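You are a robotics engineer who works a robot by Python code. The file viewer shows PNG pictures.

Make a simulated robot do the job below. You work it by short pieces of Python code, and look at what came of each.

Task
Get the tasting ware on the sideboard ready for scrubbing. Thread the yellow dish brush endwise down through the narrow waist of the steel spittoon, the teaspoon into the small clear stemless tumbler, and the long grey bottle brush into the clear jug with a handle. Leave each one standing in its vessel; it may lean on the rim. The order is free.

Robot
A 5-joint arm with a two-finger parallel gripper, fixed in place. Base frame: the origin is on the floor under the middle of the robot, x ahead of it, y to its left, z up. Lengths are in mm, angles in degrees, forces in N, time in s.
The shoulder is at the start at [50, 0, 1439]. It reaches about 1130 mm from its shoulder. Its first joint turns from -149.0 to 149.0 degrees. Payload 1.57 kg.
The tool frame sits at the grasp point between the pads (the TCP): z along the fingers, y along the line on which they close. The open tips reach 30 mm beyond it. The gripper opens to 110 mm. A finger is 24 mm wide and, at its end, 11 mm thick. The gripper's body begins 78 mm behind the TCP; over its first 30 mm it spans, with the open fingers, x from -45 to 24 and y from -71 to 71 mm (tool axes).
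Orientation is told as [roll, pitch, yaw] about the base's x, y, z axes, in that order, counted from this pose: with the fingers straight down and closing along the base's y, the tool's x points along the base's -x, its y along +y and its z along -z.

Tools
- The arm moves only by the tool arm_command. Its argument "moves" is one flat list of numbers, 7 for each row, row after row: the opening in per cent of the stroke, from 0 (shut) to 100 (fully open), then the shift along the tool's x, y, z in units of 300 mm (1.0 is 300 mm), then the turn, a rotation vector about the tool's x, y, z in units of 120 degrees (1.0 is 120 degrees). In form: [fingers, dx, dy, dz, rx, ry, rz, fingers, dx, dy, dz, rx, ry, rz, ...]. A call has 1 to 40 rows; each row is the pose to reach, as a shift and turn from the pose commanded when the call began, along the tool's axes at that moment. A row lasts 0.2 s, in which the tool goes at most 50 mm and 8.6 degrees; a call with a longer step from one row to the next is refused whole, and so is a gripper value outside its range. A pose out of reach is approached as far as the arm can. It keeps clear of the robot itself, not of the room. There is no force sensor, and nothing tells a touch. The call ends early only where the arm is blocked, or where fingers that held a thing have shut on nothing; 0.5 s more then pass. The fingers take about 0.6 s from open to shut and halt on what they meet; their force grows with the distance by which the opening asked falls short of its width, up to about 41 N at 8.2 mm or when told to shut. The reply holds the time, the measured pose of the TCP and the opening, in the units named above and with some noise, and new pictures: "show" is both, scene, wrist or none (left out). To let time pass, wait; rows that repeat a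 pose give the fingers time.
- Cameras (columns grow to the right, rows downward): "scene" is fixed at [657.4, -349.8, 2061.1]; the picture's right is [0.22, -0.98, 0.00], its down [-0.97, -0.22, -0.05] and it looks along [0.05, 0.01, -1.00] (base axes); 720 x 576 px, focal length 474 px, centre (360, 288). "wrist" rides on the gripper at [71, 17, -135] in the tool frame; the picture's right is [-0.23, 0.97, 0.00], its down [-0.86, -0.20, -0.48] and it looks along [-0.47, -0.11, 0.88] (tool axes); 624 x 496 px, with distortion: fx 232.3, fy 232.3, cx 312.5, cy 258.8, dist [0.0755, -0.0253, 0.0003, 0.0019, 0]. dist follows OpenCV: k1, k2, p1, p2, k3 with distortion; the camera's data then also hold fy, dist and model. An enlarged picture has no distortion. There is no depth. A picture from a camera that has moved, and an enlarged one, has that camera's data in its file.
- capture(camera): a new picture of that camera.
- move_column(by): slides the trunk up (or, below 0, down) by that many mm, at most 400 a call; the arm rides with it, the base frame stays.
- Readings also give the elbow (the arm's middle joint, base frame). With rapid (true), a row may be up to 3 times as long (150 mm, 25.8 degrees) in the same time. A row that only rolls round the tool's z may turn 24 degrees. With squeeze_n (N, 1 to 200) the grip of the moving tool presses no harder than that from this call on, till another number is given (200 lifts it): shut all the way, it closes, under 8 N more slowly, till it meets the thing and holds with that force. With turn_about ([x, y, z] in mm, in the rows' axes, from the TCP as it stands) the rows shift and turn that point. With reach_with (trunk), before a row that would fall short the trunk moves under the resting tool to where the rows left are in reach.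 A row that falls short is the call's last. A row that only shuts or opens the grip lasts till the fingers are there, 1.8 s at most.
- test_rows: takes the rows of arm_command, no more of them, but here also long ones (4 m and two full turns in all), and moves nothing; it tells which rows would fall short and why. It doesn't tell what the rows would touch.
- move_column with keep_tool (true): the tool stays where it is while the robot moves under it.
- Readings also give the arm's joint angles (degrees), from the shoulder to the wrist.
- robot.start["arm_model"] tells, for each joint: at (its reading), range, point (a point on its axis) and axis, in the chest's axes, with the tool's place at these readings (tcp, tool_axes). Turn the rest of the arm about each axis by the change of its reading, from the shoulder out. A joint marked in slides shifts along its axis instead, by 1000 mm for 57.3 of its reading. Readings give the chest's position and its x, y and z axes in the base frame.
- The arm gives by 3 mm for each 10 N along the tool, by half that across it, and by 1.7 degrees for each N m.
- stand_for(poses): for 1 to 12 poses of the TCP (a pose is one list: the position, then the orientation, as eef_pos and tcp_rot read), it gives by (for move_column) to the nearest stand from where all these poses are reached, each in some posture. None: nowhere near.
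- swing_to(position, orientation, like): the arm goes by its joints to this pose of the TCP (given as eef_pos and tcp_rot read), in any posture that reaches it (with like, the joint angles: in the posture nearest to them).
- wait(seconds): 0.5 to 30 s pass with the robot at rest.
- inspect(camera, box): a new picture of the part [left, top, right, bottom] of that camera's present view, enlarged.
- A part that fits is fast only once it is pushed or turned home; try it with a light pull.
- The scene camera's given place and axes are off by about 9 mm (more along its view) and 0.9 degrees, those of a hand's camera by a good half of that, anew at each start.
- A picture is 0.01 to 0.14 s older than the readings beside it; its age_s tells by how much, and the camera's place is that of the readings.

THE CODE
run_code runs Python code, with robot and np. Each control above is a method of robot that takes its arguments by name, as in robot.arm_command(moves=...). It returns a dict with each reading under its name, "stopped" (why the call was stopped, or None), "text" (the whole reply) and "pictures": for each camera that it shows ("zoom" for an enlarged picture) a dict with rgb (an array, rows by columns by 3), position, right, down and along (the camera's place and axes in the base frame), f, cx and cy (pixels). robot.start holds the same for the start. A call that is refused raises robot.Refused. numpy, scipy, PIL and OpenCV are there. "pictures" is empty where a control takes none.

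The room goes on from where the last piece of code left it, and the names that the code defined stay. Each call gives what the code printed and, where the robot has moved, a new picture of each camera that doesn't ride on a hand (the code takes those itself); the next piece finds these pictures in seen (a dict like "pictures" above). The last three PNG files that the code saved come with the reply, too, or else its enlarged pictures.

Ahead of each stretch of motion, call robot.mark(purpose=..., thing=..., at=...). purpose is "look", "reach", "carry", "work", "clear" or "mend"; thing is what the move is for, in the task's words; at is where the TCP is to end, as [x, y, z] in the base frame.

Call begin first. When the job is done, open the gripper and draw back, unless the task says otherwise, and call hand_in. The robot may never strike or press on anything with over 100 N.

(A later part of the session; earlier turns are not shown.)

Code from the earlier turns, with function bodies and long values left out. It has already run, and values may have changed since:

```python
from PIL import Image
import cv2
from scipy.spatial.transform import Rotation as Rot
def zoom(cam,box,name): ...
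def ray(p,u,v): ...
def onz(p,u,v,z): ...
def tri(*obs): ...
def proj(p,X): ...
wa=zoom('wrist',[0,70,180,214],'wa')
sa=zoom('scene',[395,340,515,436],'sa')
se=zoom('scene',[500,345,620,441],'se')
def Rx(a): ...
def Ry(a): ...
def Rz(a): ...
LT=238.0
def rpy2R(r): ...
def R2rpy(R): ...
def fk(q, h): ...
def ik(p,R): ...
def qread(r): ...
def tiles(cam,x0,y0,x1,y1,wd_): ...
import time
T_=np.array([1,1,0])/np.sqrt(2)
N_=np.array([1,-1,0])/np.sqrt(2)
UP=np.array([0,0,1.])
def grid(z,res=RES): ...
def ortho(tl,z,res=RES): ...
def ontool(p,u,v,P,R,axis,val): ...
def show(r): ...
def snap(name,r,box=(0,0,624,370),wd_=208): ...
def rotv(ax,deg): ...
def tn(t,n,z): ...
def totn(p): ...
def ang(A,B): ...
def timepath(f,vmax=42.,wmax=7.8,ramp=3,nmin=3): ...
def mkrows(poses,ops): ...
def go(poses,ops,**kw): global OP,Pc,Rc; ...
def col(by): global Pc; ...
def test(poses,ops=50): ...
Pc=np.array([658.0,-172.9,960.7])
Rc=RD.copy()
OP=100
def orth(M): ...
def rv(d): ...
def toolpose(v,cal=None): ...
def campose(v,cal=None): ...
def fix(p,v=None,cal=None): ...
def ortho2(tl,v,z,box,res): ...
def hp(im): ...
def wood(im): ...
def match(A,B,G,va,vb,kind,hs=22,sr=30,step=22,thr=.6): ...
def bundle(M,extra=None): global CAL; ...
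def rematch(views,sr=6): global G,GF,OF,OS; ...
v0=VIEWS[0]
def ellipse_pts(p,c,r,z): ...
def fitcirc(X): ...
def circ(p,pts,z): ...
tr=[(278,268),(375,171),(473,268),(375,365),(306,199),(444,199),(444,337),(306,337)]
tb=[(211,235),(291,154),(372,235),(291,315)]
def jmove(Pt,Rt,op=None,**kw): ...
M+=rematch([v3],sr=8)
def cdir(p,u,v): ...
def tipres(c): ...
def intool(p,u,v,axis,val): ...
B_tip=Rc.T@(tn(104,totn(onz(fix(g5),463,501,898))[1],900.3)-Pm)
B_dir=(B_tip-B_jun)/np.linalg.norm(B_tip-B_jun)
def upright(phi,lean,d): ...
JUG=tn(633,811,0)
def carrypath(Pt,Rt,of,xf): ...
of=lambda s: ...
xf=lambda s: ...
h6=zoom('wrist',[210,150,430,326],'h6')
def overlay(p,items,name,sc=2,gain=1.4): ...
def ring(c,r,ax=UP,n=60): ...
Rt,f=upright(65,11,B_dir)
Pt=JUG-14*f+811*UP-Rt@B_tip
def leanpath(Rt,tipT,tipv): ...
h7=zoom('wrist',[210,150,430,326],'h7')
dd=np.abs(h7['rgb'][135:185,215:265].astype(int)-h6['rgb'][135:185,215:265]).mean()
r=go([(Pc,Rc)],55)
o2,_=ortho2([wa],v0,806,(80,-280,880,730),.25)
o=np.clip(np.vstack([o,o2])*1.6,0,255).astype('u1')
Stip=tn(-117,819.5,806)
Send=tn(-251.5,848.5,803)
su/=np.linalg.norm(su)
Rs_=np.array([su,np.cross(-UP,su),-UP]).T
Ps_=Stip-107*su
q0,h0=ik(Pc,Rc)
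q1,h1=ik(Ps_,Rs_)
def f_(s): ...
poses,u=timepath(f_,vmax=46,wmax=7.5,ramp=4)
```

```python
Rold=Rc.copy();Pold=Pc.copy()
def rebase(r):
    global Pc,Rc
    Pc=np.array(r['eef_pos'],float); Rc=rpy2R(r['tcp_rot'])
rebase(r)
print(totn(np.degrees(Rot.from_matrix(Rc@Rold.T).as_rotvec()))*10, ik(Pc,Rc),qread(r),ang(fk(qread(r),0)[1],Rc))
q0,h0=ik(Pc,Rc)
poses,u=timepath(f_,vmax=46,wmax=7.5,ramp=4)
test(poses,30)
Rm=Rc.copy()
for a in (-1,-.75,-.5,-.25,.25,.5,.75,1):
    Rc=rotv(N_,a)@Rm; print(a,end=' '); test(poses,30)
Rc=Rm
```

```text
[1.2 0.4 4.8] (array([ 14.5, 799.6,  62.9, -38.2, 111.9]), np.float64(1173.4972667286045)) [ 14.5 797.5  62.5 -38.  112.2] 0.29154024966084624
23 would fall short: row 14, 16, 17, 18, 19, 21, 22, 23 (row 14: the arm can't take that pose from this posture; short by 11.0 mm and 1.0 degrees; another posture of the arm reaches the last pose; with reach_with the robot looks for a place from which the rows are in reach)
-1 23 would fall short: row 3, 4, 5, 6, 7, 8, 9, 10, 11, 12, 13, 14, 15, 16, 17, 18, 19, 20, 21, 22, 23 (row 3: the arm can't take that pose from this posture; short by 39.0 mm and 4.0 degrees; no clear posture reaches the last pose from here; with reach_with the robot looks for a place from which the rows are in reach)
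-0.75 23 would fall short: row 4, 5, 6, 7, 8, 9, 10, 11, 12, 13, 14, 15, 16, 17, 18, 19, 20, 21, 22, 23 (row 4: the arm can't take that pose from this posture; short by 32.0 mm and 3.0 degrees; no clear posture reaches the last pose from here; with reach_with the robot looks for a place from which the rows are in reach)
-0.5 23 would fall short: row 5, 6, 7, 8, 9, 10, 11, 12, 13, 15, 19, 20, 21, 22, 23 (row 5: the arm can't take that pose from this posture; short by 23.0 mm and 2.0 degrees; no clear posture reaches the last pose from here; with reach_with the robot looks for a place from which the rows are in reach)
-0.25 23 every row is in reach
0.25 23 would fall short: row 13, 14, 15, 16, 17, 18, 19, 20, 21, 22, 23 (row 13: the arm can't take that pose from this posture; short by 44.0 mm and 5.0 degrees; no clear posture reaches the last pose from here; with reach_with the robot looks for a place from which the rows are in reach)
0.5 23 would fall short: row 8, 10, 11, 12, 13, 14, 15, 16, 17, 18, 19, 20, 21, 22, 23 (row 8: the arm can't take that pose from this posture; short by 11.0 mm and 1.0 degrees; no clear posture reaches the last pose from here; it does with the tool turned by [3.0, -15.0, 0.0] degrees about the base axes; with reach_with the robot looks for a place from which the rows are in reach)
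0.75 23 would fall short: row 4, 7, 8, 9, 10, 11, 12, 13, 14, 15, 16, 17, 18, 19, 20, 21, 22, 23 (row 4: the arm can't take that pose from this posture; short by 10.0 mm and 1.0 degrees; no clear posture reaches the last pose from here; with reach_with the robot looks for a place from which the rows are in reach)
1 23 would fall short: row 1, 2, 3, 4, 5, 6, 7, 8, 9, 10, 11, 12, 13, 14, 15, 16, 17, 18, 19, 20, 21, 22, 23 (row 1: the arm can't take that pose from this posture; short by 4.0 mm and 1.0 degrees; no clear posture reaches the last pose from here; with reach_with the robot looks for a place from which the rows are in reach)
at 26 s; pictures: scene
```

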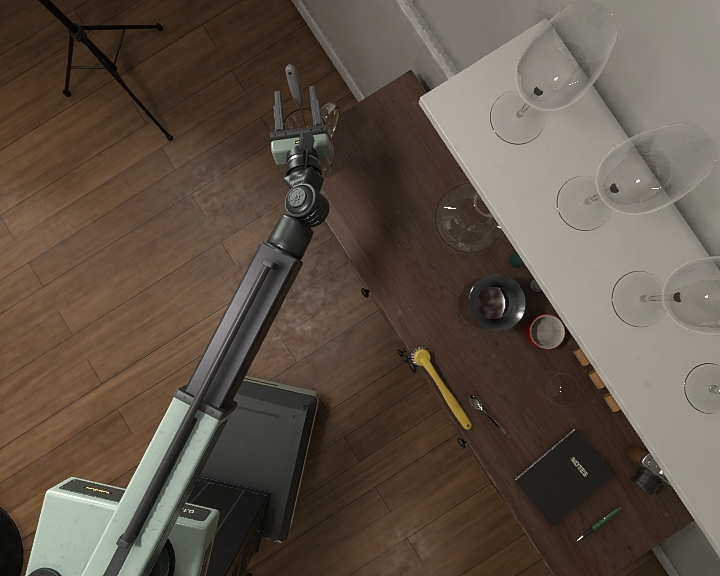

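```python
def ok(poses): return 'every row is in reach' in robot.test_rows(moves=mkrows(poses,[OP]*len(poses)))['text']
Rc=rotv(N_,-.25)@Rm
t=time.time()
q,h=ik(Pc,Rc)
for dq in ([0,0],[0,-220],[50,-100],[-50,-100]):
    s=''
    for dz in np.arange(-6,6.1,.5):
        s+='#' if ok([fk(q+np.r_[dq,0,0,0]*k,h+dz*k) for k in (.34,.67,1)]) else '.'
    print(dq,s)
for dj in (-50,0,50):
    s=''
    for rr in np.arange(892,917,1):
        s+='#' if ok([fk(q+np.r_[dj,rr-q[1],0,0,0]*k,h) for k in (.34,.67,1)]) else '.'
    print(dj,s)
print(time.time()-t)
```

```text
[0, 0] ....#################....
[0, -220] .........################
[50, -100] ......##########.........
[-50, -100] ..##########.............
-50 .........................
0 ###########..............
50 ###############..........
45.65270519256592
at 26 s; pictures: scene
```

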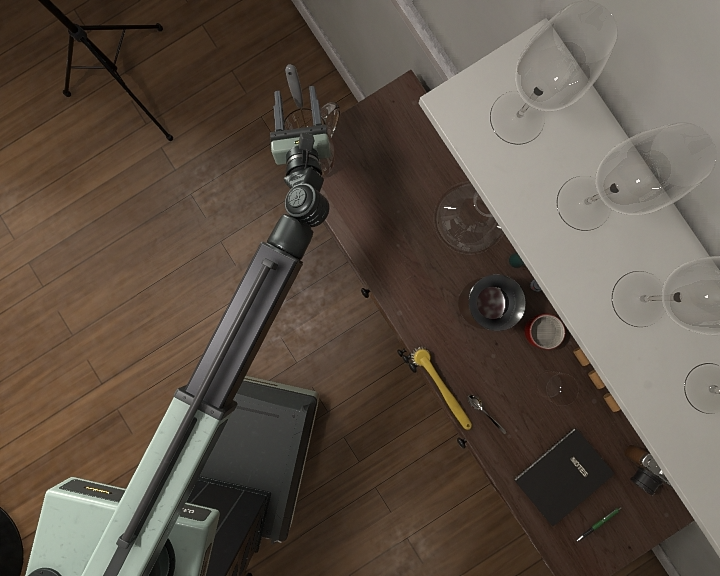

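```python
Pc=Pold.copy()
res={}
for a in (-.45,-.4,-.35,-.3,-.25,-.2,-.15,-.1,-.05):
    Rc=Rz(-.4)@rotv(N_,a)@Rm; q0,h0=ik(Pc,Rc); poses,u=timepath(f_,vmax=46,wmax=7.5,ramp=4); res[a]=ok(poses)
print(res)
a=np.mean([k for k in res if res[k]])
Rc=Rz(-.4)@rotv(N_,a)@Rm; q0,h0=ik(Pc,Rc); poses,u=timepath(f_,vmax=46,wmax=7.5,ramp=4)
assert ok(poses)
robot.mark(purpose='reach',thing='teaspoon',at=Ps_.round().tolist())
r=go(poses,[55]*6+[30]*(len(poses)-6))
print(totn(r['eef_pos']))
v5=snap('v5',r)
g10=zoom('scene',[230,50,400,186],'g10')
h10=zoom('wrist',[170,90,410,282],'h10')
```

```text
{-0.45: False, -0.4: True, -0.35: True, -0.3: True, -0.25: True, -0.2: False, -0.15: False, -0.1: False, -0.05: False}
{'stopped': None, 'time_s': 29.4, 'eef_pos': [684.0, -421.9, 983.2], 'tcp_rot': [26.9, 26.9, -125.0], 'opening': 33.2, 'joint angles': [41.8, 0.0, 0.0, 7.9, 29.8, -66.4, 83.4], 'chest position': [-0.3, 0.8, 1172.5], 'trunk travel left (down, up)': [-668.0, 302.0]}
err [245.3 330.2  48.1] 38.28
[185.3 782.  983.2]
at 29 s; pictures: scene, v5.png, g10.png, h10.png
```

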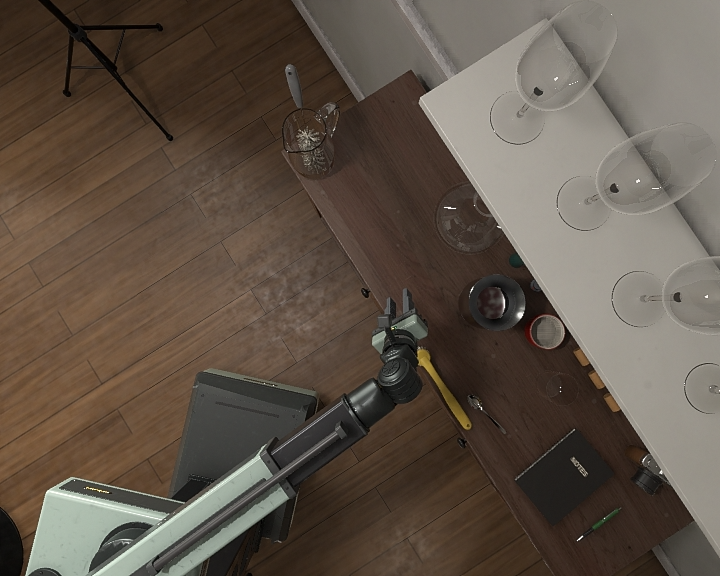

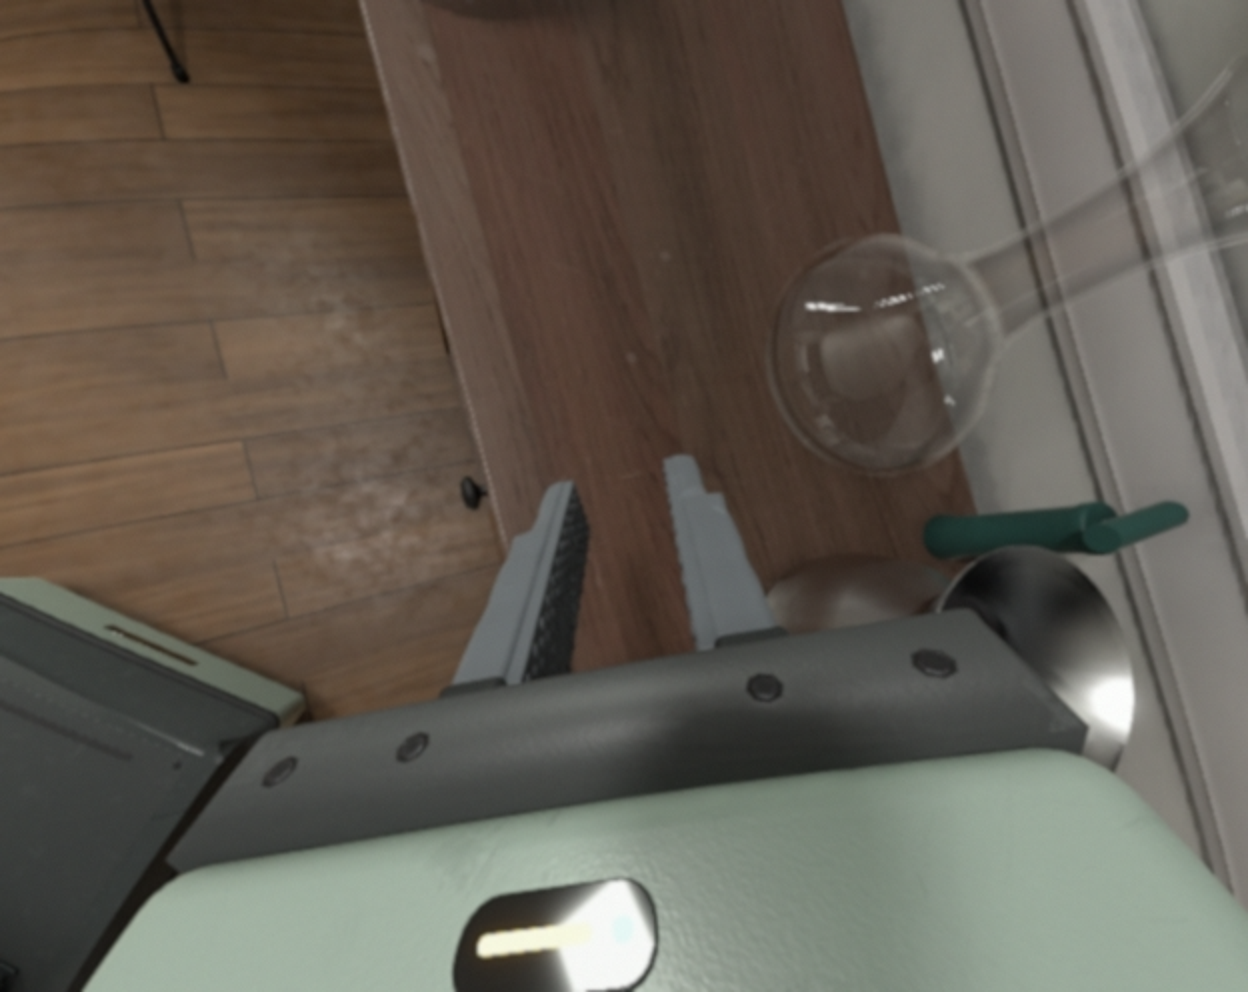

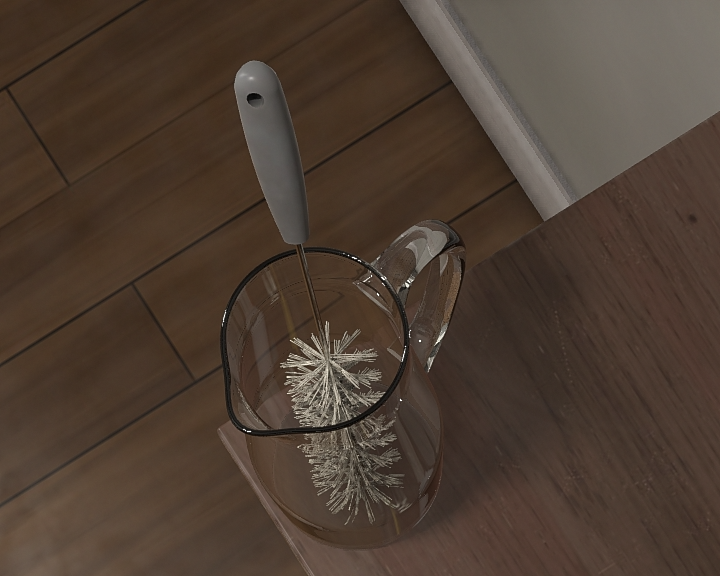

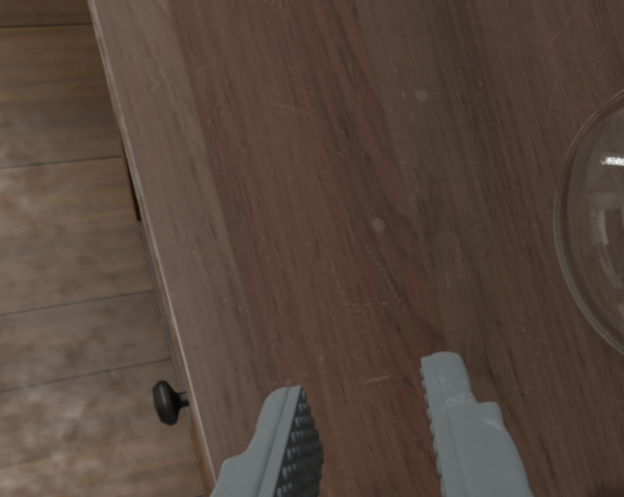

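```python
print(r['text'])
print(totn(poses[11][0]),ang(poses[11][1],rpy2R(r['tcp_rot'])))
rebase(r); Rm=Rc.copy()
q0,h0=ik(Pc,Rc); print(q0,h0,qread(r))
def f_(s):
    P,R=fk(q0+(q1-q0)*s,h0); P[:2]=(Pc+(Ps_-Pc)*s)[:2]; return P,R
res={}
for a in np.arange(-.6,.61,.1).round(2):
    Rc=rotv(N_,a)@Rm; q0,h0=ik(Pc,Rc); poses,u=timepath(f_,vmax=46,wmax=7.5,ramp=3); res[float(a)]=ok(poses)
print(res); Rc=Rm.copy(); q0,h0=ik(Pc,Rc)
for s in np.linspace(0,1,9):
    P,R=fk(q0+(q1-q0)*s,h0); print(totn(P),totn(P+30*R[:,2]))
M+=rematch([v5],sr=8); bundle(M,tipres)
```

```text
time_s: 29.4
eef_pos: [684.0, -421.9, 983.2]
tcp_rot: [26.9, 26.9, -125.0]
opening: 33.2
joint angles: [41.8, 0.0, 0.0, 7.9, 29.8, -66.4, 83.4]
elbow: [468.0, -371.6, 1173.4]
out of reach, approached as far as the arm can: row 13 (row 13: the arm can't take that pose from this posture; short by 36.0 mm and 3.0 degrees)
joints allow a turn about the tool's z of: [90.0, -250.0]
trunk travel left (down, up): [-668.0, 302.0]
chest position: [-0.3, 0.8, 1172.5]
chest axes: [[1.0, 0.0, 0.0], [0.0, 1.0, 0.0001], [0.0, -0.0001, 1.0]]
[196.3 781.2 985.8] 0.868866564304703
[ 41.8 658.4  29.7 -66.3  83.4] 1172.482074446771 [ 41.8 657.9  29.8 -66.4  83.4]
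{-0.6: True, -0.5: True, -0.4: True, -0.3: True, -0.2: False, -0.1: False, -0.0: False, 0.1: False, 0.2: False, 0.3: False, 0.4: False, 0.5: False, 0.6: False}
[185.3 782.  983.2] [199.6 793.3 959.3]
[140.9 800.3 972.4] [153.3 810.8 947.2]
[ 93.9 815.8 962.8] [104.4 825.4 936.3]
[ 44.7 828.4 954.4] [ 53.3 836.8 926.9]
[ -6.3 837.8 947.3] [  0.4 844.8 919. ]
[-58.8 843.9 941.8] [-53.9 849.4 912.7]
[-112.4  846.7  937.7] [-109.3  850.5  908.2]
[-166.8  846.   935.3] [-165.3  848.   905.4]
[-221.6  842.1  934.5] [-221.6  842.1  904.5]
s [-6.11  3.23 -3.29 -0.14 -0.45  0.28] [0.66 0.64 1.78 0.03 0.03 0.09] 
m [ 4.45  2.49  3.49  0.41 -0.61  0.35] [0.37 0.27 0.89 0.05 0.06 0.09] 
zt 799.552807626173 0.6503092645876861
{'v0': array([ 0.09,  0.06, -0.28,  0.04, -0.04, -0.06]), 'v1': array([ 0.15,  0.03, -0.43,  0.03, -0.04, -0.05]), 'v2': array([-0.01,  0.26, -0.19, -0.05,  0.05,  0.07]), 'v3': array([-0.09, -0.16,  0.82,  0.02,  0.01,  0.02]), 'v5': array([-0.12, -0.19,  0.23,  0.09, -0.  ,  0.02])}
[('v0', 't', 256, 0.1), ('v0', 'f', 119, 0.14), ('v1', 't', 34, 0.31), ('v1', 'f', 310, 0.15), ('v2', 't', 112, 0.12), ('v2', 'f', 66, 0.36), ('v3', 't', 61, 0.19), ('v3', 'f', 47, 0.51), ('v5', 't', 187, 0.13), ('v5', 'f', 220, 0.22)]
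at 29 s; pictures: scene
```

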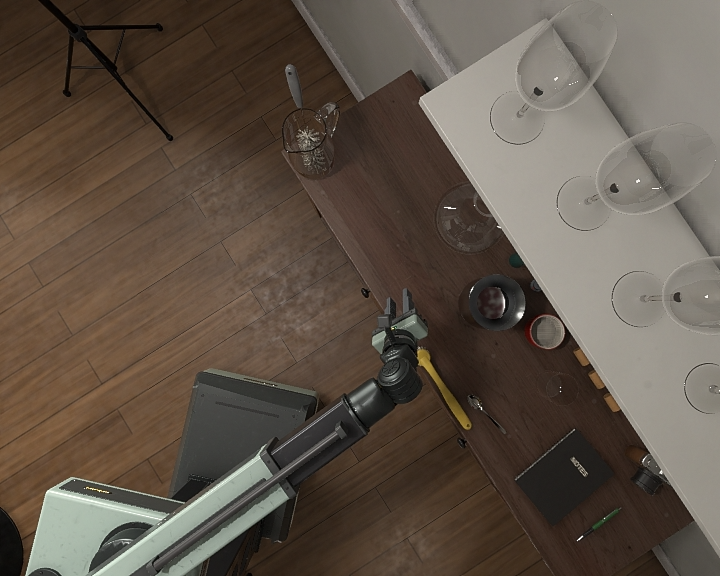

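```python
def swing(Pt,Rt):
    global Pc,Rc
    h=ik(Pc,Rc)[1]; q,_=ik(Pt,Rt); P,R=fk(q,h)
    like=[q[0],0,0,6.43+(q[1]-632.2)*57.3/1000,q[2],q[3],q[4]]
    r=robot.swing_to(position=[float(x) for x in P],orientation=[float(x) for x in R2rpy(R)],like=[float(x) for x in like])
    Pc,Rc=P,R; print(r['text']); print('err',np.array(r['eef_pos'])-Pc,round(ang(rpy2R(r['tcp_rot']),Rc),2)); return r
Stip=onz(fix(sa),443,332,806); Send=onz(fix(sa),665,561,803); print(totn(Stip),totn(Send),totn(onz(fix(sa),521,414,811)))
su=Stip-Send; su[2]=0; su/=np.linalg.norm(su)
Rs_=np.array([su,np.cross(-UP,su),-UP]).T; Ps_=Stip-107*su; Ps_[2]=830.5
r=swing(Ps_,Rs_)
v6=snap('v6',r)
M+=rematch([v6],sr=8); bundle(M,tipres)
h10=zoom('wrist',[170,60,410,252],'h10')
```

```text
[-116.4  818.2  806. ] [-251.1  845.6  803. ] [-162.5  826.9  811. ]
time_s: 31.2
eef_pos: [436.3, -750.6, 934.1]
tcp_rot: [0.3, 0.0, -123.5]
opening: 33.2
joint angles: [62.7, 0.0, 0.0, 18.5, 0.1, -89.9, 60.8]
elbow: [390.0, -658.5, 1169.0]
trunk travel left (down, up): [-668.0, 302.0]
chest position: [0.6, -0.5, 1172.2]
chest axes: [[1.0, 0.0, -0.0001], [0.0, 1.0, 0.0], [0.0001, 0.0, 1.0]]
err [-0.9 -0.5 -0.4] 0.3
s [-6.41  3.32 -2.03 -0.13 -0.44  0.31] [0.61 0.62 1.39 0.03 0.03 0.06] 
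m [ 4.64  2.65  2.95  0.41 -0.64  0.36] [0.31 0.23 0.74 0.05 0.05 0.07] 
zt 799.9090005520314 0.580985973614826
{'v0': array([ 0.11,  0.09, -0.15,  0.05, -0.04, -0.07]), 'v1': array([ 0.17, -0.  , -0.41,  0.05, -0.05, -0.06]), 'v2': array([-0.14,  0.11, -0.15, -0.06,  0.04,  0.06]), 'v3': array([-0.2 , -0.24,  0.82, -0.  ,  0.01,  0.  ]), 'v5': array([-0.21, -0.17,  0.18,  0.07, -0.03, -0.  ]), 'v6': array([ 0.29,  0.19, -0.05,  0.07,  0.06,  0.07])}
[('v0', 't', 256, 0.1), ('v0', 'f', 119, 0.14), ('v1', 't', 34, 0.32), ('v1', 'f', 310, 0.16), ('v2', 't', 112, 0.11), ('v2', 'f', 66, 0.37), ('v3', 't', 61, 0.19), ('v3', 'f', 47, 0.52), ('v5', 't', 187, 0.13), ('v5', 'f', 220, 0.23), ('v6', 't', 85, 0.18), ('v6', 'f', 40, 0.37)]
at 31 s; pictures: scene, v6.png, h10.png
```

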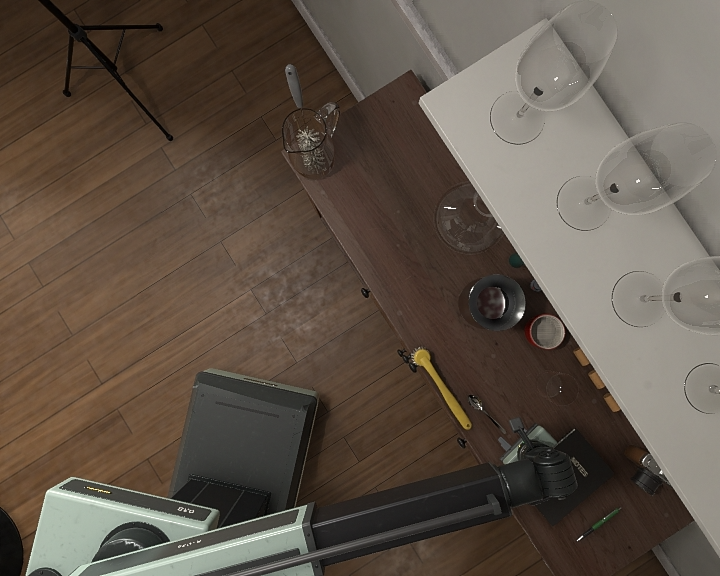

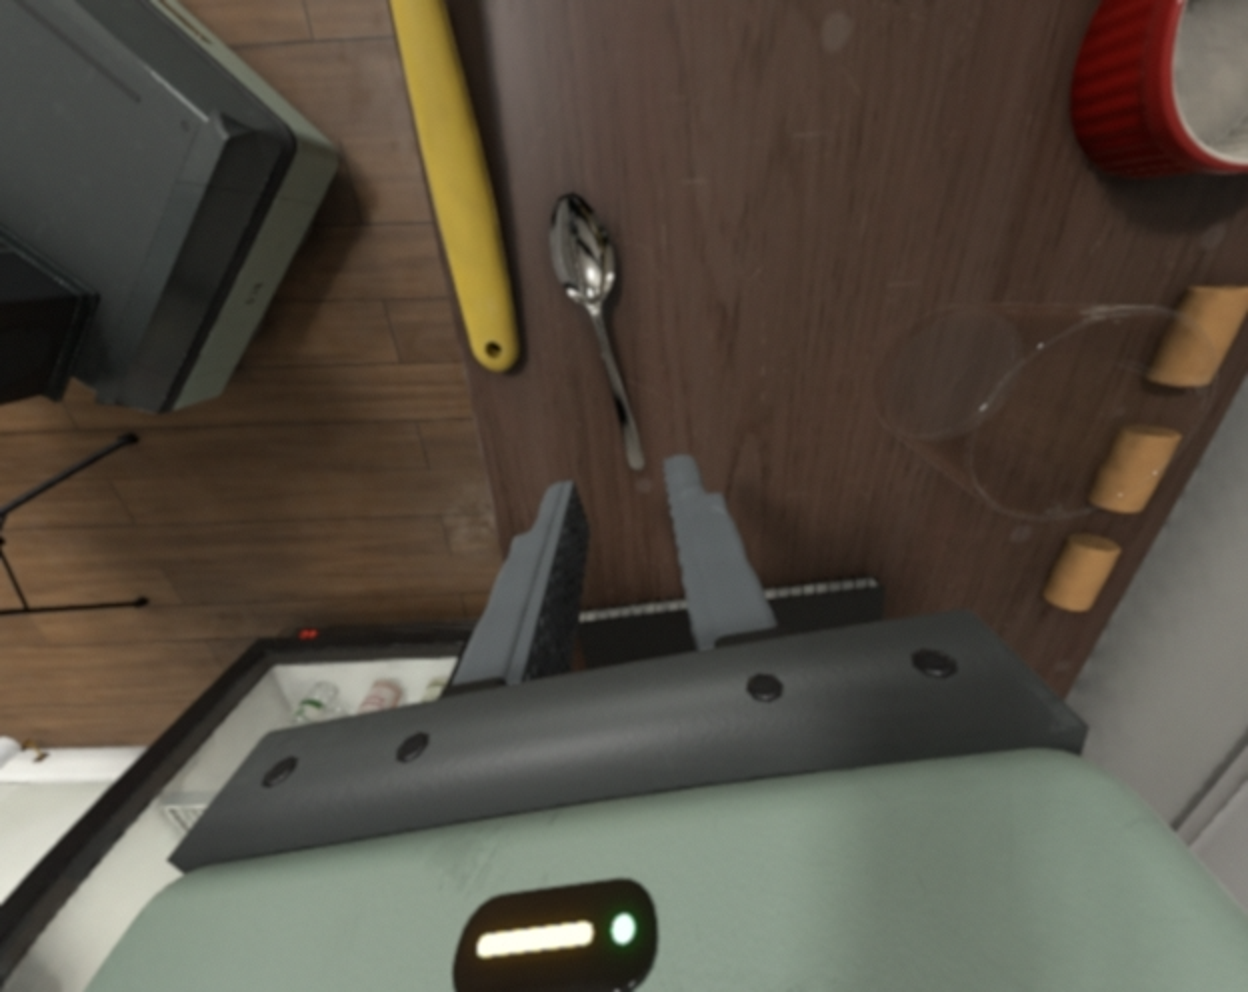

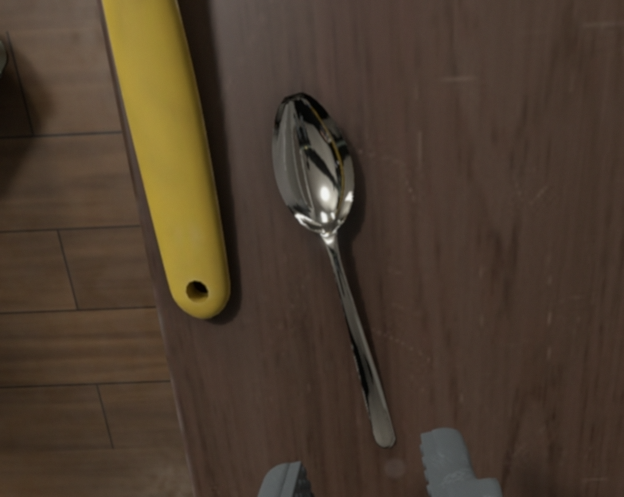

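```python
for k,o in {'tip':[(fix(sa),443,332),(fix(h10,v6),294,94),(fix(wa,v0),204,283)],'neck':[(fix(sa),521,414),(fix(h10,v6),329,235),(fix(wa,v0),108,246)],'end':[(fix(sa),665,561),(fix(h10,v6),387,446)]}.items():
    X,e=tri(*o); print(k,totn(X),e,Rc.T@(X-toolpose(v6)[0]))
for z in (802,804,806): print(z,[Rc.T@(onz(fix(wa,v0),*q,z)-toolpose(v6)[0]) for q in [(1,197),(1,213),(50,218),(50,230)]])
print([Rc.T@(onz(fix(h10,v6),*q,804)-toolpose(v6)[0]) for q in [(360,380),(380,376),(374,435),(394,432)]])
h11=zoom('wrist',[420,130,620,290],'h11')
TUM=circ(fix(se),tb,800)[0]; print(TUM,circ(fix(se),tr,888)); TUM=tn(TUM[0],TUM[1],0)
overlay(fix(h11,v6),[(ring(TUM+888*UP,39.3),(0,255,0)),(ring(TUM+800*UP,35),(255,255,0)),(ring(TUM+808*UP,31),(0,255,255))],'a',gain=2.2)
```

```text
tip [-115.3  817.9  811.3] [0.4, 1.5, 1.8] [108.7   0.6 122.8]
neck [-161.8  825.9  813. ] [0.9, 0.7, 0.5] [ 61.5  -0.8 121. ]
end [-252.7  845.6  800.2] [0.1, 0.1] [-31.5   0.4 133.8]
802 [array([ -2.2,  -4.7, 132. ]), array([ -4.2,   4.6, 132. ]), array([ 21.9,  -2.1, 132. ]), array([ 20.6,   5. , 132. ])]
804 [array([ -0. ,  -5.5, 130. ]), array([ -2. ,   3.8, 130. ]), array([ 24. ,  -2.8, 130. ]), array([ 22.7,   4.2, 130. ])]
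806 [array([  2.1,  -6.2, 128. ]), array([  0.2,   3. , 128. ]), array([ 26.1,  -3.6, 128. ]), array([ 24.8,   3.4, 128. ])]
[array([  3. ,  -3.8, 130. ]), array([  2.6,   5. , 130. ]), array([-23.2,  -3.9, 130. ]), array([-24. ,   5.3, 130. ])]
[-206.4 1010.7  800. ] (array([-206.4, 1010.4,  888. ]), np.float64(39.3), np.float64(0.36))
at 31 s; pictures: h11.png, a.png
```

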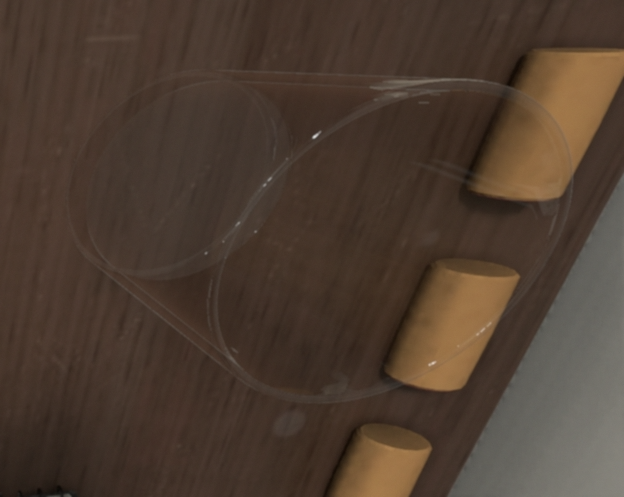

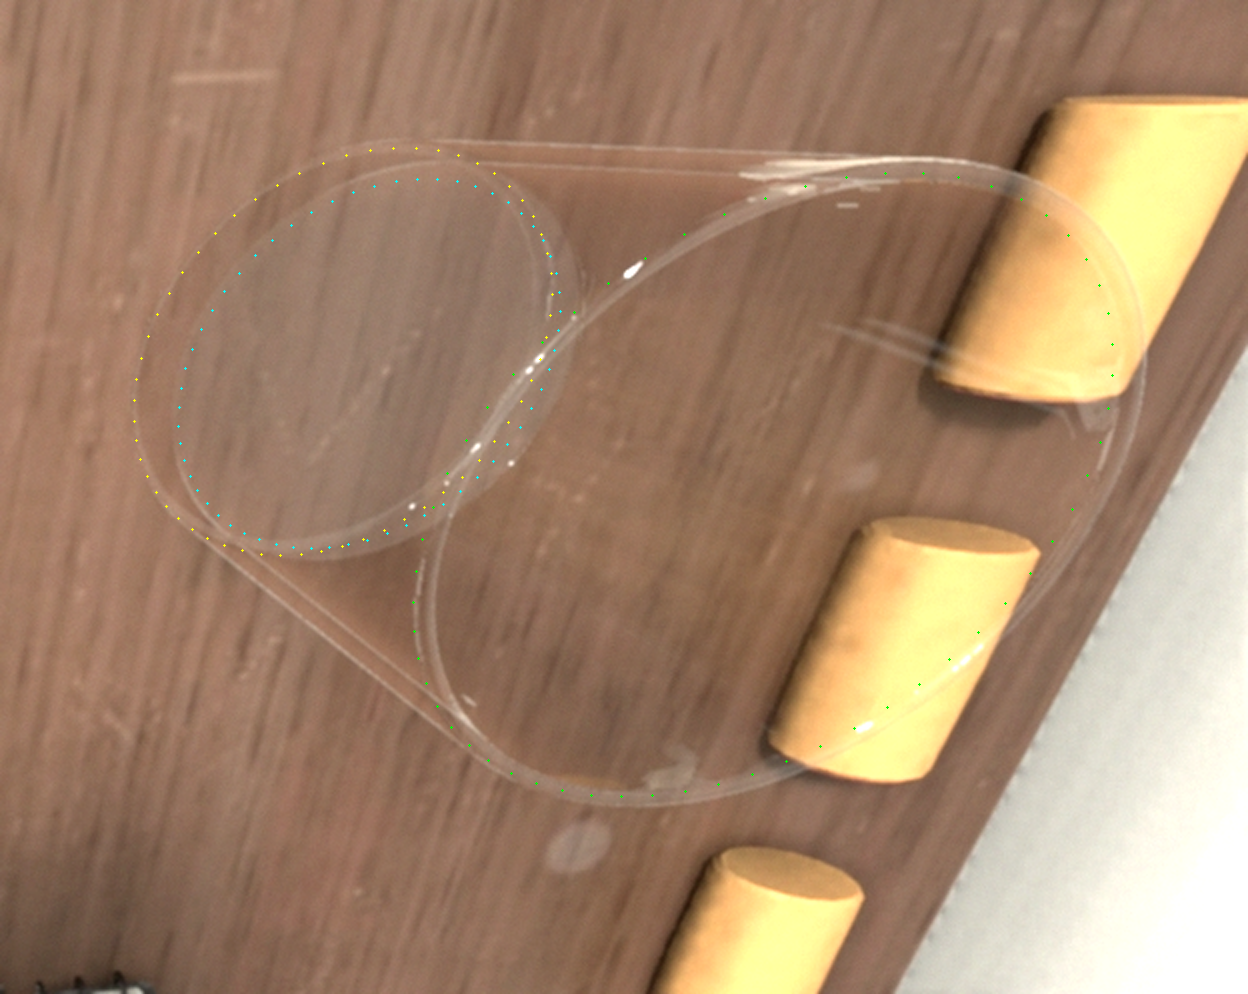

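```python
TUM=tn(-205.5,1009.8,0)
r=col(830.6-934.2)
v7=snap('v7',r)
M+=rematch([v7],sr=8); bundle(M,tipres)
print(totn(toolpose(v7)[0]))
h12=zoom('wrist',[190,100,430,292],'h12')
```

```text
{'stopped': None, 'time_s': 32.9, 'eef_pos': [436.2, -751.9, 830.8], 'tcp_rot': [0.3, -0.1, -123.5], 'opening': 33.2, 'joint angles': [62.7, 0.0, 0.0, 18.5, 0.0, -89.8, 60.8], 'chest position': [0.1, 1.0, 1069.1], 'trunk travel left (down, up)': [-564.0, 406.0]}
err [-1.  -1.8 -0.1] 0.32
s [-6.52  3.39 -1.34 -0.13 -0.44  0.3 ] [0.61 0.61 1.25 0.03 0.03 0.05] 
m [ 4.78  2.71  2.64  0.4  -0.64  0.34] [0.29 0.22 0.67 0.05 0.05 0.06] 
zt 800.1292770959786 0.5541387940347821
{'v0': array([ 0.14,  0.07, -0.09,  0.06, -0.04, -0.08]), 'v1': array([ 0.18, -0.05, -0.41,  0.06, -0.05, -0.07]), 'v2': array([-0.22,  0.07, -0.13, -0.08,  0.03,  0.05]), 'v3': array([-0.26, -0.26,  0.81, -0.02,  0.01, -0.  ]), 'v5': array([-0.18, -0.24,  0.17,  0.07, -0.04, -0.01]), 'v6': array([ 0.18,  0.02, -0.03,  0.05,  0.06,  0.05]), 'v7': array([0.19, 0.36, 0.01, 0.08, 0.07, 0.05])}
[('v0', 't', 256, 0.11), ('v0', 'f', 119, 0.14), ('v1', 't', 34, 0.32), ('v1', 'f', 310, 0.16), ('v2', 't', 112, 0.11), ('v2', 'f', 66, 0.36), ('v3', 't', 61, 0.19), ('v3', 'f', 47, 0.52), ('v5', 't', 187, 0.13), ('v5', 'f', 220, 0.22), ('v6', 't', 85, 0.2), ('v6', 'f', 40, 0.35), ('v7', 't', 38, 0.19), ('v7', 'f', 14, 0.92)]
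[-222.8  839.6  830.8]
at 33 s; pictures: scene, v7.png, h12.png
```

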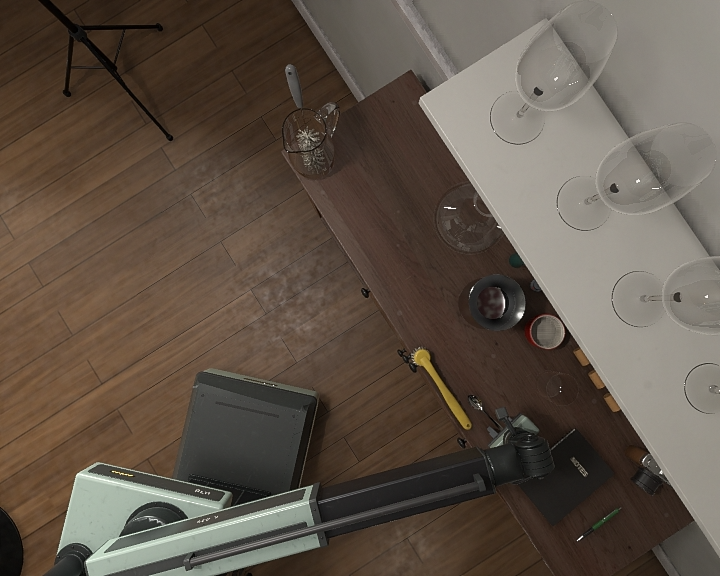

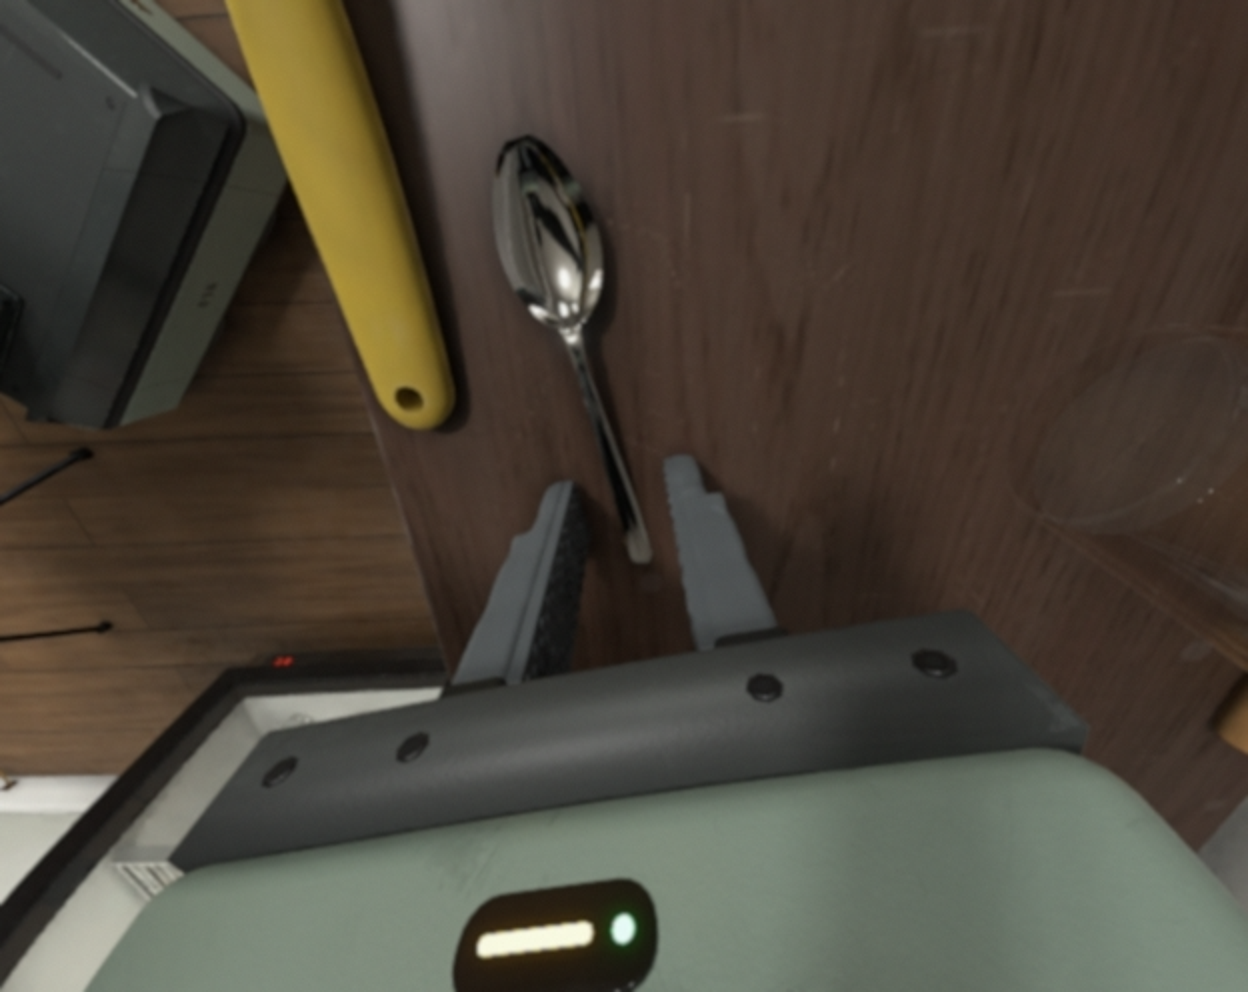

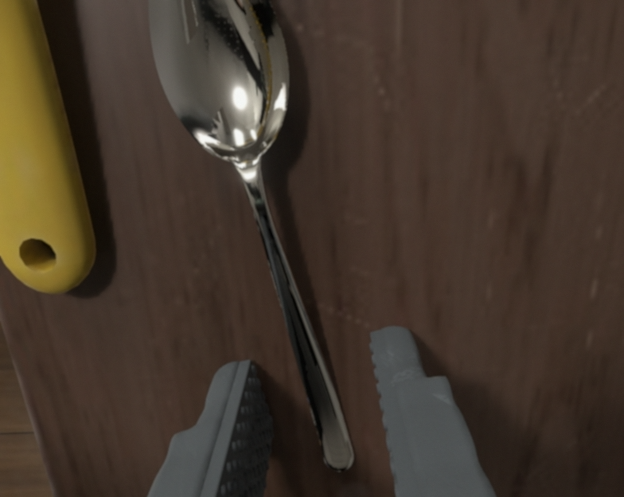

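```python
r=go([(Pc,Rc)],0,squeeze_n=25)
h13=zoom('wrist',[190,50,470,274],'h13')
```

```text
{'stopped': None, 'time_s': 35.0, 'eef_pos': [436.2, -751.9, 830.7], 'tcp_rot': [0.2, -0.1, -123.5], 'opening': 8.3, 'joint angles': [62.7, 0.0, 0.0, 18.5, 0.0, -89.8, 60.8], 'chest position': [0.1, 1.0, 1069.1], 'trunk travel left (down, up)': [-564.0, 406.0]}
err [-1.  -1.8 -0.2] 0.22
at 35 s; pictures: scene, h13.png
```

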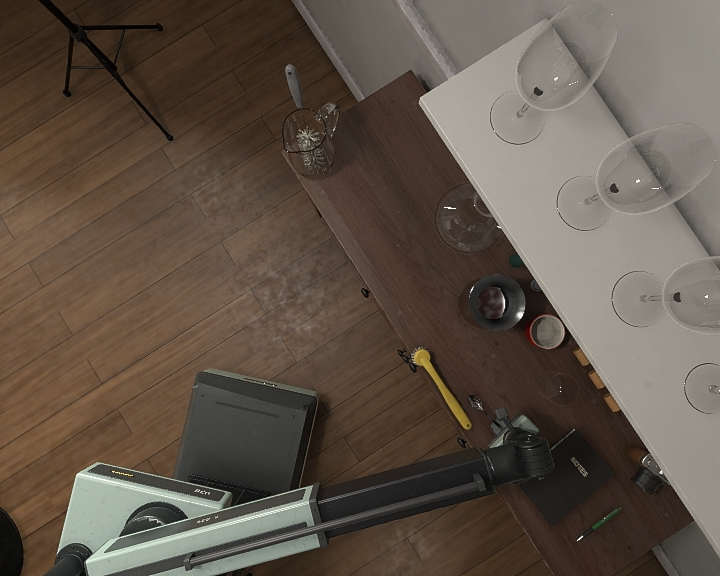

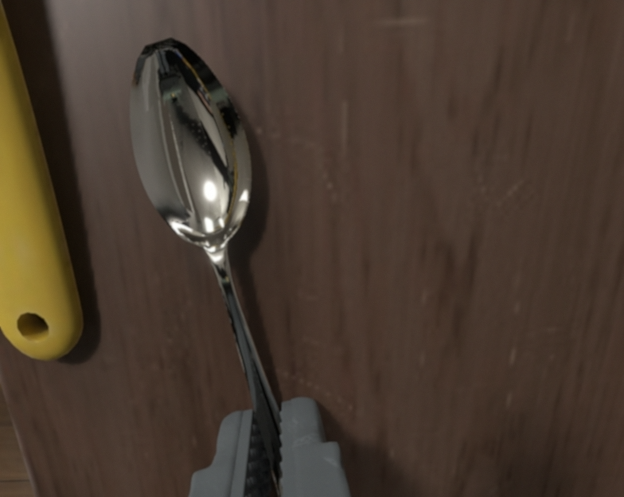

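```python
def pitched(phi,th):
    f=N_*np.cos(np.radians(phi))+T_*np.sin(np.radians(phi)); c,s=np.cos(np.radians(th)),np.sin(np.radians(th))
    z=f*c-UP*s; x=-UP*c-f*s; return np.array([x,np.cross(z,x),z]).T,f
S_tip=intool(h13,162,41,2,19.5); print(S_tip)
Rt,f=pitched(-35,18); Pt=TUM-19*f+808*UP-Rt@S_tip
robot.mark(purpose='carry',thing='teaspoon into the small clear tumbler',at=Pt.round().tolist())
r=col(68)
h14=zoom('wrist',[190,50,470,274],'h14')
q0,h0=ik(Pc,Rc); q1,h1=ik(Pt,Rt); print(q0,q1,h0,h1)
poses,u=timepath(lambda s:fk(q0+(q1-q0)*s,h0),vmax=28,wmax=6.5,ramp=4)
for P,R in poses:
    tp=P+R@S_tip; bb=P+R@[84,0,31]; print(totn(P),totn(tp),round(np.linalg.norm((tp-TUM)[:2])),totn(bb),round(np.linalg.norm((bb-TUM)[:2])))
test(poses,0)
```

```text
[108.6  -0.   19.5]
{'stopped': None, 'time_s': 36.4, 'eef_pos': [436.5, -750.5, 898.0], 'tcp_rot': [0.2, -0.1, -123.5], 'opening': 8.4, 'joint angles': [62.7, 0.0, 0.0, 18.5, 0.0, -89.8, 60.8], 'chest position': [1.3, 0.3, 1136.1], 'trunk travel left (down, up)': [-632.0, 338.0]}
err [-0.7 -0.4 -0.9] 0.22
[ 62.7 844.2  -0.  -90.   60.8] [ 52.9 793.3 -54.5 -32.2  58.9] 1136.882074446771 990.872082686633
[-223.3  841.9  898.9] [-117.4  820.2  877.2] 209 [-141.7  825.3  866.2] 195
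[-229.2  848.9  899.7] [-124.8  826.7  871.7] 200 [-149.6  832.4  862.2] 186
[-237.5  859.5  902.4] [-136.1  836.9  865.3] 186 [-161.5  843.4  858.1] 172
[-246.4  872.3  908.1] [-149.5  849.2  860.7] 170 [-175.2  856.7  856.1] 156
[-253.9  885.7  916.3] [-162.6  862.1  859. ] 154 [-188.3  870.7  857.2] 140
[-259.6  899.2  926.9] [-174.9  875.5  860.3] 138 [-200.3  885.2  861.4] 125
[-263.2  912.9  939.4] [-185.8  889.3  864.4] 122 [-210.5  899.9  868.2] 110
[-264.4  926.6  953.6] [-194.9  903.3  871. ] 107 [-218.7  914.9  877.5] 96
[-262.9  940.2  969.1] [-202.1  917.6  879.9] 92 [-224.5  930.   888.9] 82
[-258.7  953.5  985.7] [-206.9  931.9  890.6] 78 [-227.7  945.   902.1] 68
[-251.6  966.3 1002.8] [-209.1  946.2  903. ] 64 [-228.1  960.   916.6] 55
[-241.6  978.7 1020.2] [-208.6  960.2  916.5] 50 [-225.5  974.6  932.2] 41
[-229.1  990.1 1037.1] [-205.5  973.7  930.6] 36 [-220.1  988.5  948. ] 26
[-216.3  999.  1051.1] [-200.6  984.7  942.8] 26 [-213.2  999.7  961.6] 13
[-206.7 1004.7 1060.2] [-196.3  991.8  951.1] 20 [-207.4 1007.   970.7] 3
[-203.2 1006.6 1063.3] [-194.6  994.2  954. ] 19 [-205.2 1009.4  973.9] 0
16 every row is in reach
at 36 s; pictures: scene, h14.png
```

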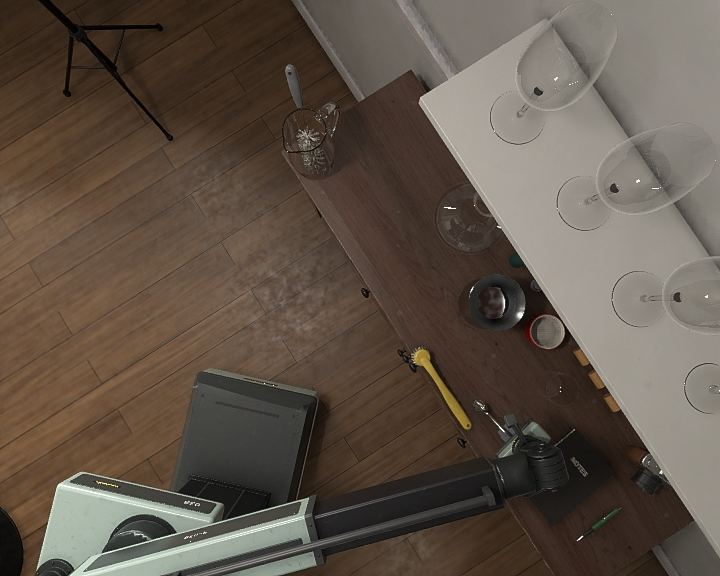

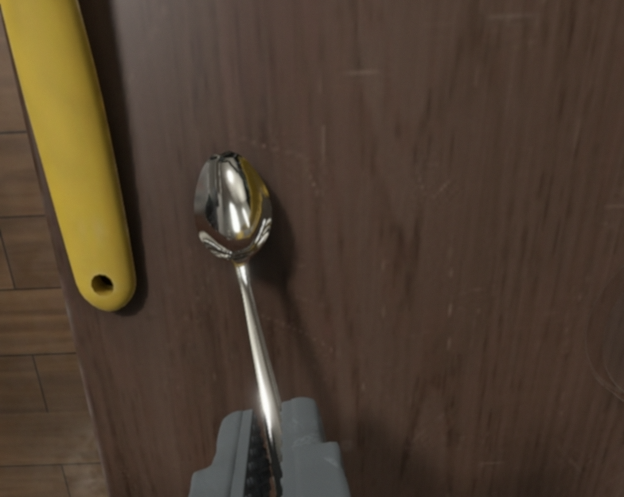

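```python
v8=dict(name='v8',P=np.array(r['eef_pos']),R=rpy2R(r['tcp_rot']))
for z in (60,70,80,85,90,95,100): 
    X=intool(h14,223,152,2,z); print(X,np.linalg.norm(X-[-12,0,28]))
g11=zoom('scene',[450,375,570,471],'g11')
h15=zoom('wrist',[250,105,390,217],'h15')
h16=zoom('wrist',[260,200,380,296],'h16')
```

```text
[86.4  4.  60. ] 103.50940354598387
[86.9  3.2 70. ] 107.5015041016457
[87.5  2.4 80. ] 112.2536422447988
[87.7  2.  85. ] 114.88584496388349
[88.   1.6 90. ] 117.67377389107033
[88.3  1.1 95. ] 120.60663026271443
[ 88.6   0.7 100. ] 123.6741039092119
at 36 s; pictures: g11.png, h15.png, h16.png
```

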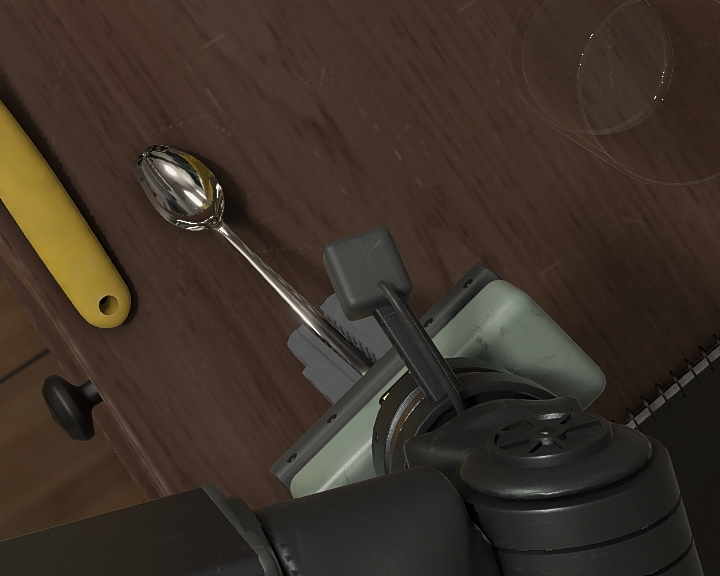

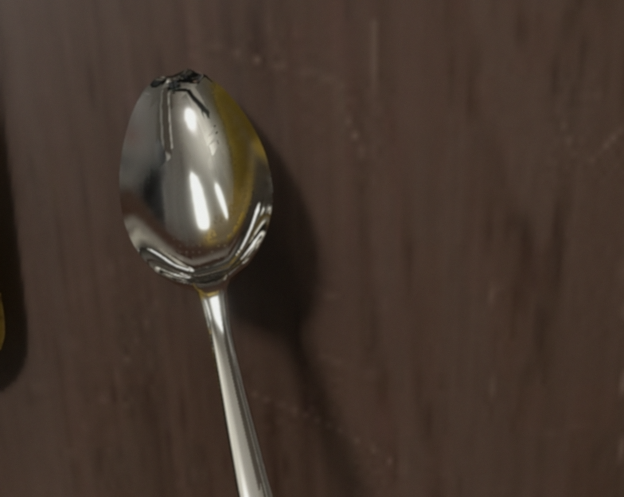

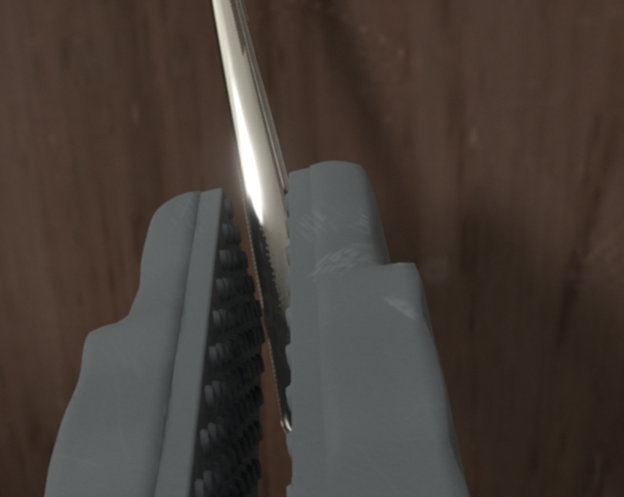

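```python
PIV=np.array([-12,0,28.]); LS=121.
tip0=Pc+Rc@[88.3,1,95]; print(totn(tip0))
f0=-Rc[:,0]; phi0=np.degrees(np.arctan2(f0@T_,f0@N_)); print(phi0,ang(pitched(phi0,90)[0],Rc))
h0=ik(Pc,Rc)[1]; fe=pitched(-35,20)[1]; tipE=TUM-70*fe
from scipy.ndimage import gaussian_filter1d
ths=np.linspace(90,20,701)
def phi_of(th): return phi0+(-35-phi0)*np.sin(np.pi/2*min(1,(90-th)/55))
zs=h0-266*np.sin(np.radians(ths))+12*np.cos(np.radians(ths))
L0=np.linalg.norm(Pc+Rc@PIV-tip0)
off=np.sqrt(np.clip(L0**2-(zs-tip0[2])**2,0,None)); off=gaussian_filter1d(off,15,mode='nearest')
def f_(s):
    th=90-70*s; R,f=pitched(phi_of(th),th); g=np.clip((78-th)/58,0,1)**2.2
    pv=tip0+(tipE-tip0)*g+f*np.interp(s,np.linspace(0,1,701),off); P=pv-R@PIV; P[2]=h0+LT*R[2,2]; return P,R
e0=Pc-f_(0)[0]; print(e0)
poses,u=timepath(lambda s:(f_(s)[0]+e0*(1-s),f_(s)[1]),vmax=15,wmax=5.5,ramp=3)
for P,R in poses:
    pv=P+R@PIV; print(totn(pv),round(np.linalg.norm((pv-TUM)[:2])),round(np.degrees(np.arcsin(-R[2,2]))),ik(P,R)[0])
test(poses,0)
Rm=Rc.copy()
for ax in (T_,N_):
    s=''
    for a in np.arange(-.8,.81,.1):
        Rc=rotv(ax,a)@Rm; Pk=Pc.copy(); Pc=Pk-LT*Rm[:,2]+LT*Rc[:,2]; s+='#' if ok(poses) else '.'; Pc=Pk
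    print(s)
Rc=Rm
```

```text
[-134.5  822.9  803.9]
-78.52065602288498 1.531220788048221e-14
[-0.9  0.5  0. ]
[-232.5  843.8  871.1] 168 89 [ 62.4 843.5  -0.8 -89.6  60. ]
[-230.6  848.8  872. ] 163 87 [ 61.5 840.9  -2.8 -88.2  57.9]
[-227.1  855.1  874.1] 156 83 [ 60.4 835.5  -5.5 -86.2  55.1]
[-222.3  860.9  877.2] 150 80 [ 59.3 827.4  -8.  -83.7  52.3]
[-216.3  865.7  881.3] 144 76 [ 58.1 816.7 -10.4 -81.   49.6]
[-209.1  869.6  886.6] 140 73 [ 57.  803.6 -12.6 -78.   47.1]
[-200.7  872.3  893. ] 138 69 [ 55.9 788.2 -14.7 -74.7  44.9]
[-190.5  873.   900.9] 138 65 [ 54.8 769.7 -16.8 -71.2  43. ]
[-178.5  870.3  909.5] 142 61 [ 53.7 748.5 -18.7 -67.7  41.7]
[-166.9  864.1  916.2] 151 59 [ 52.7 729.  -20.1 -65.3  41.2]
[-155.8  855.5  920.9] 162 57 [ 51.8 711.7 -21.2 -63.8  41.3]
[-145.2  846.5  925.5] 174 55 [ 51.  694.5 -22.3 -62.4  41.6]
[-140.3  846.3  937.3] 176 51 [ 50.4 678.1 -24.4 -58.7  41.1]
[-142.6  856.   951.7] 166 47 [ 50.3 671.6 -26.6 -54.5  40.8]
[-144.9  866.   965.3] 156 43 [ 50.2 668.9 -29.1 -50.9  41.4]
[-147.4  876.3  978.3] 146 39 [ 50.1 669.1 -31.7 -47.9  42.7]
[-149.8  886.8  990.7] 135 36 [ 49.9 671.7 -34.7 -45.5  44.7]
[-152.4  897.5 1002.8] 124 33 [ 49.7 676.1 -38.  -43.5  47.1]
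[-154.9  908.3 1014.4] 113 30 [ 49.6 681.6 -41.3 -41.7  49.6]
[-157.5  919.4 1025.7] 102 27 [ 49.5 688.  -44.6 -40.   52.1]
[-160.2  930.5 1036.7] 91 25 [ 49.4 695.2 -47.9 -38.5  54.7]
[-162.7  941.4 1047.1] 81 22 [ 49.4 702.9 -51.1 -37.2  57.3]
[-164.6  949.5 1054.5] 73 21 [ 49.4 708.9 -53.5 -36.3  59.2]
[-165.3  952.5 1057.2] 70 20 [ 49.4 711.2 -54.4 -36.   59.9]
24 every row is in reach
..###############
....#############
at 36 s; pictures: scene
```

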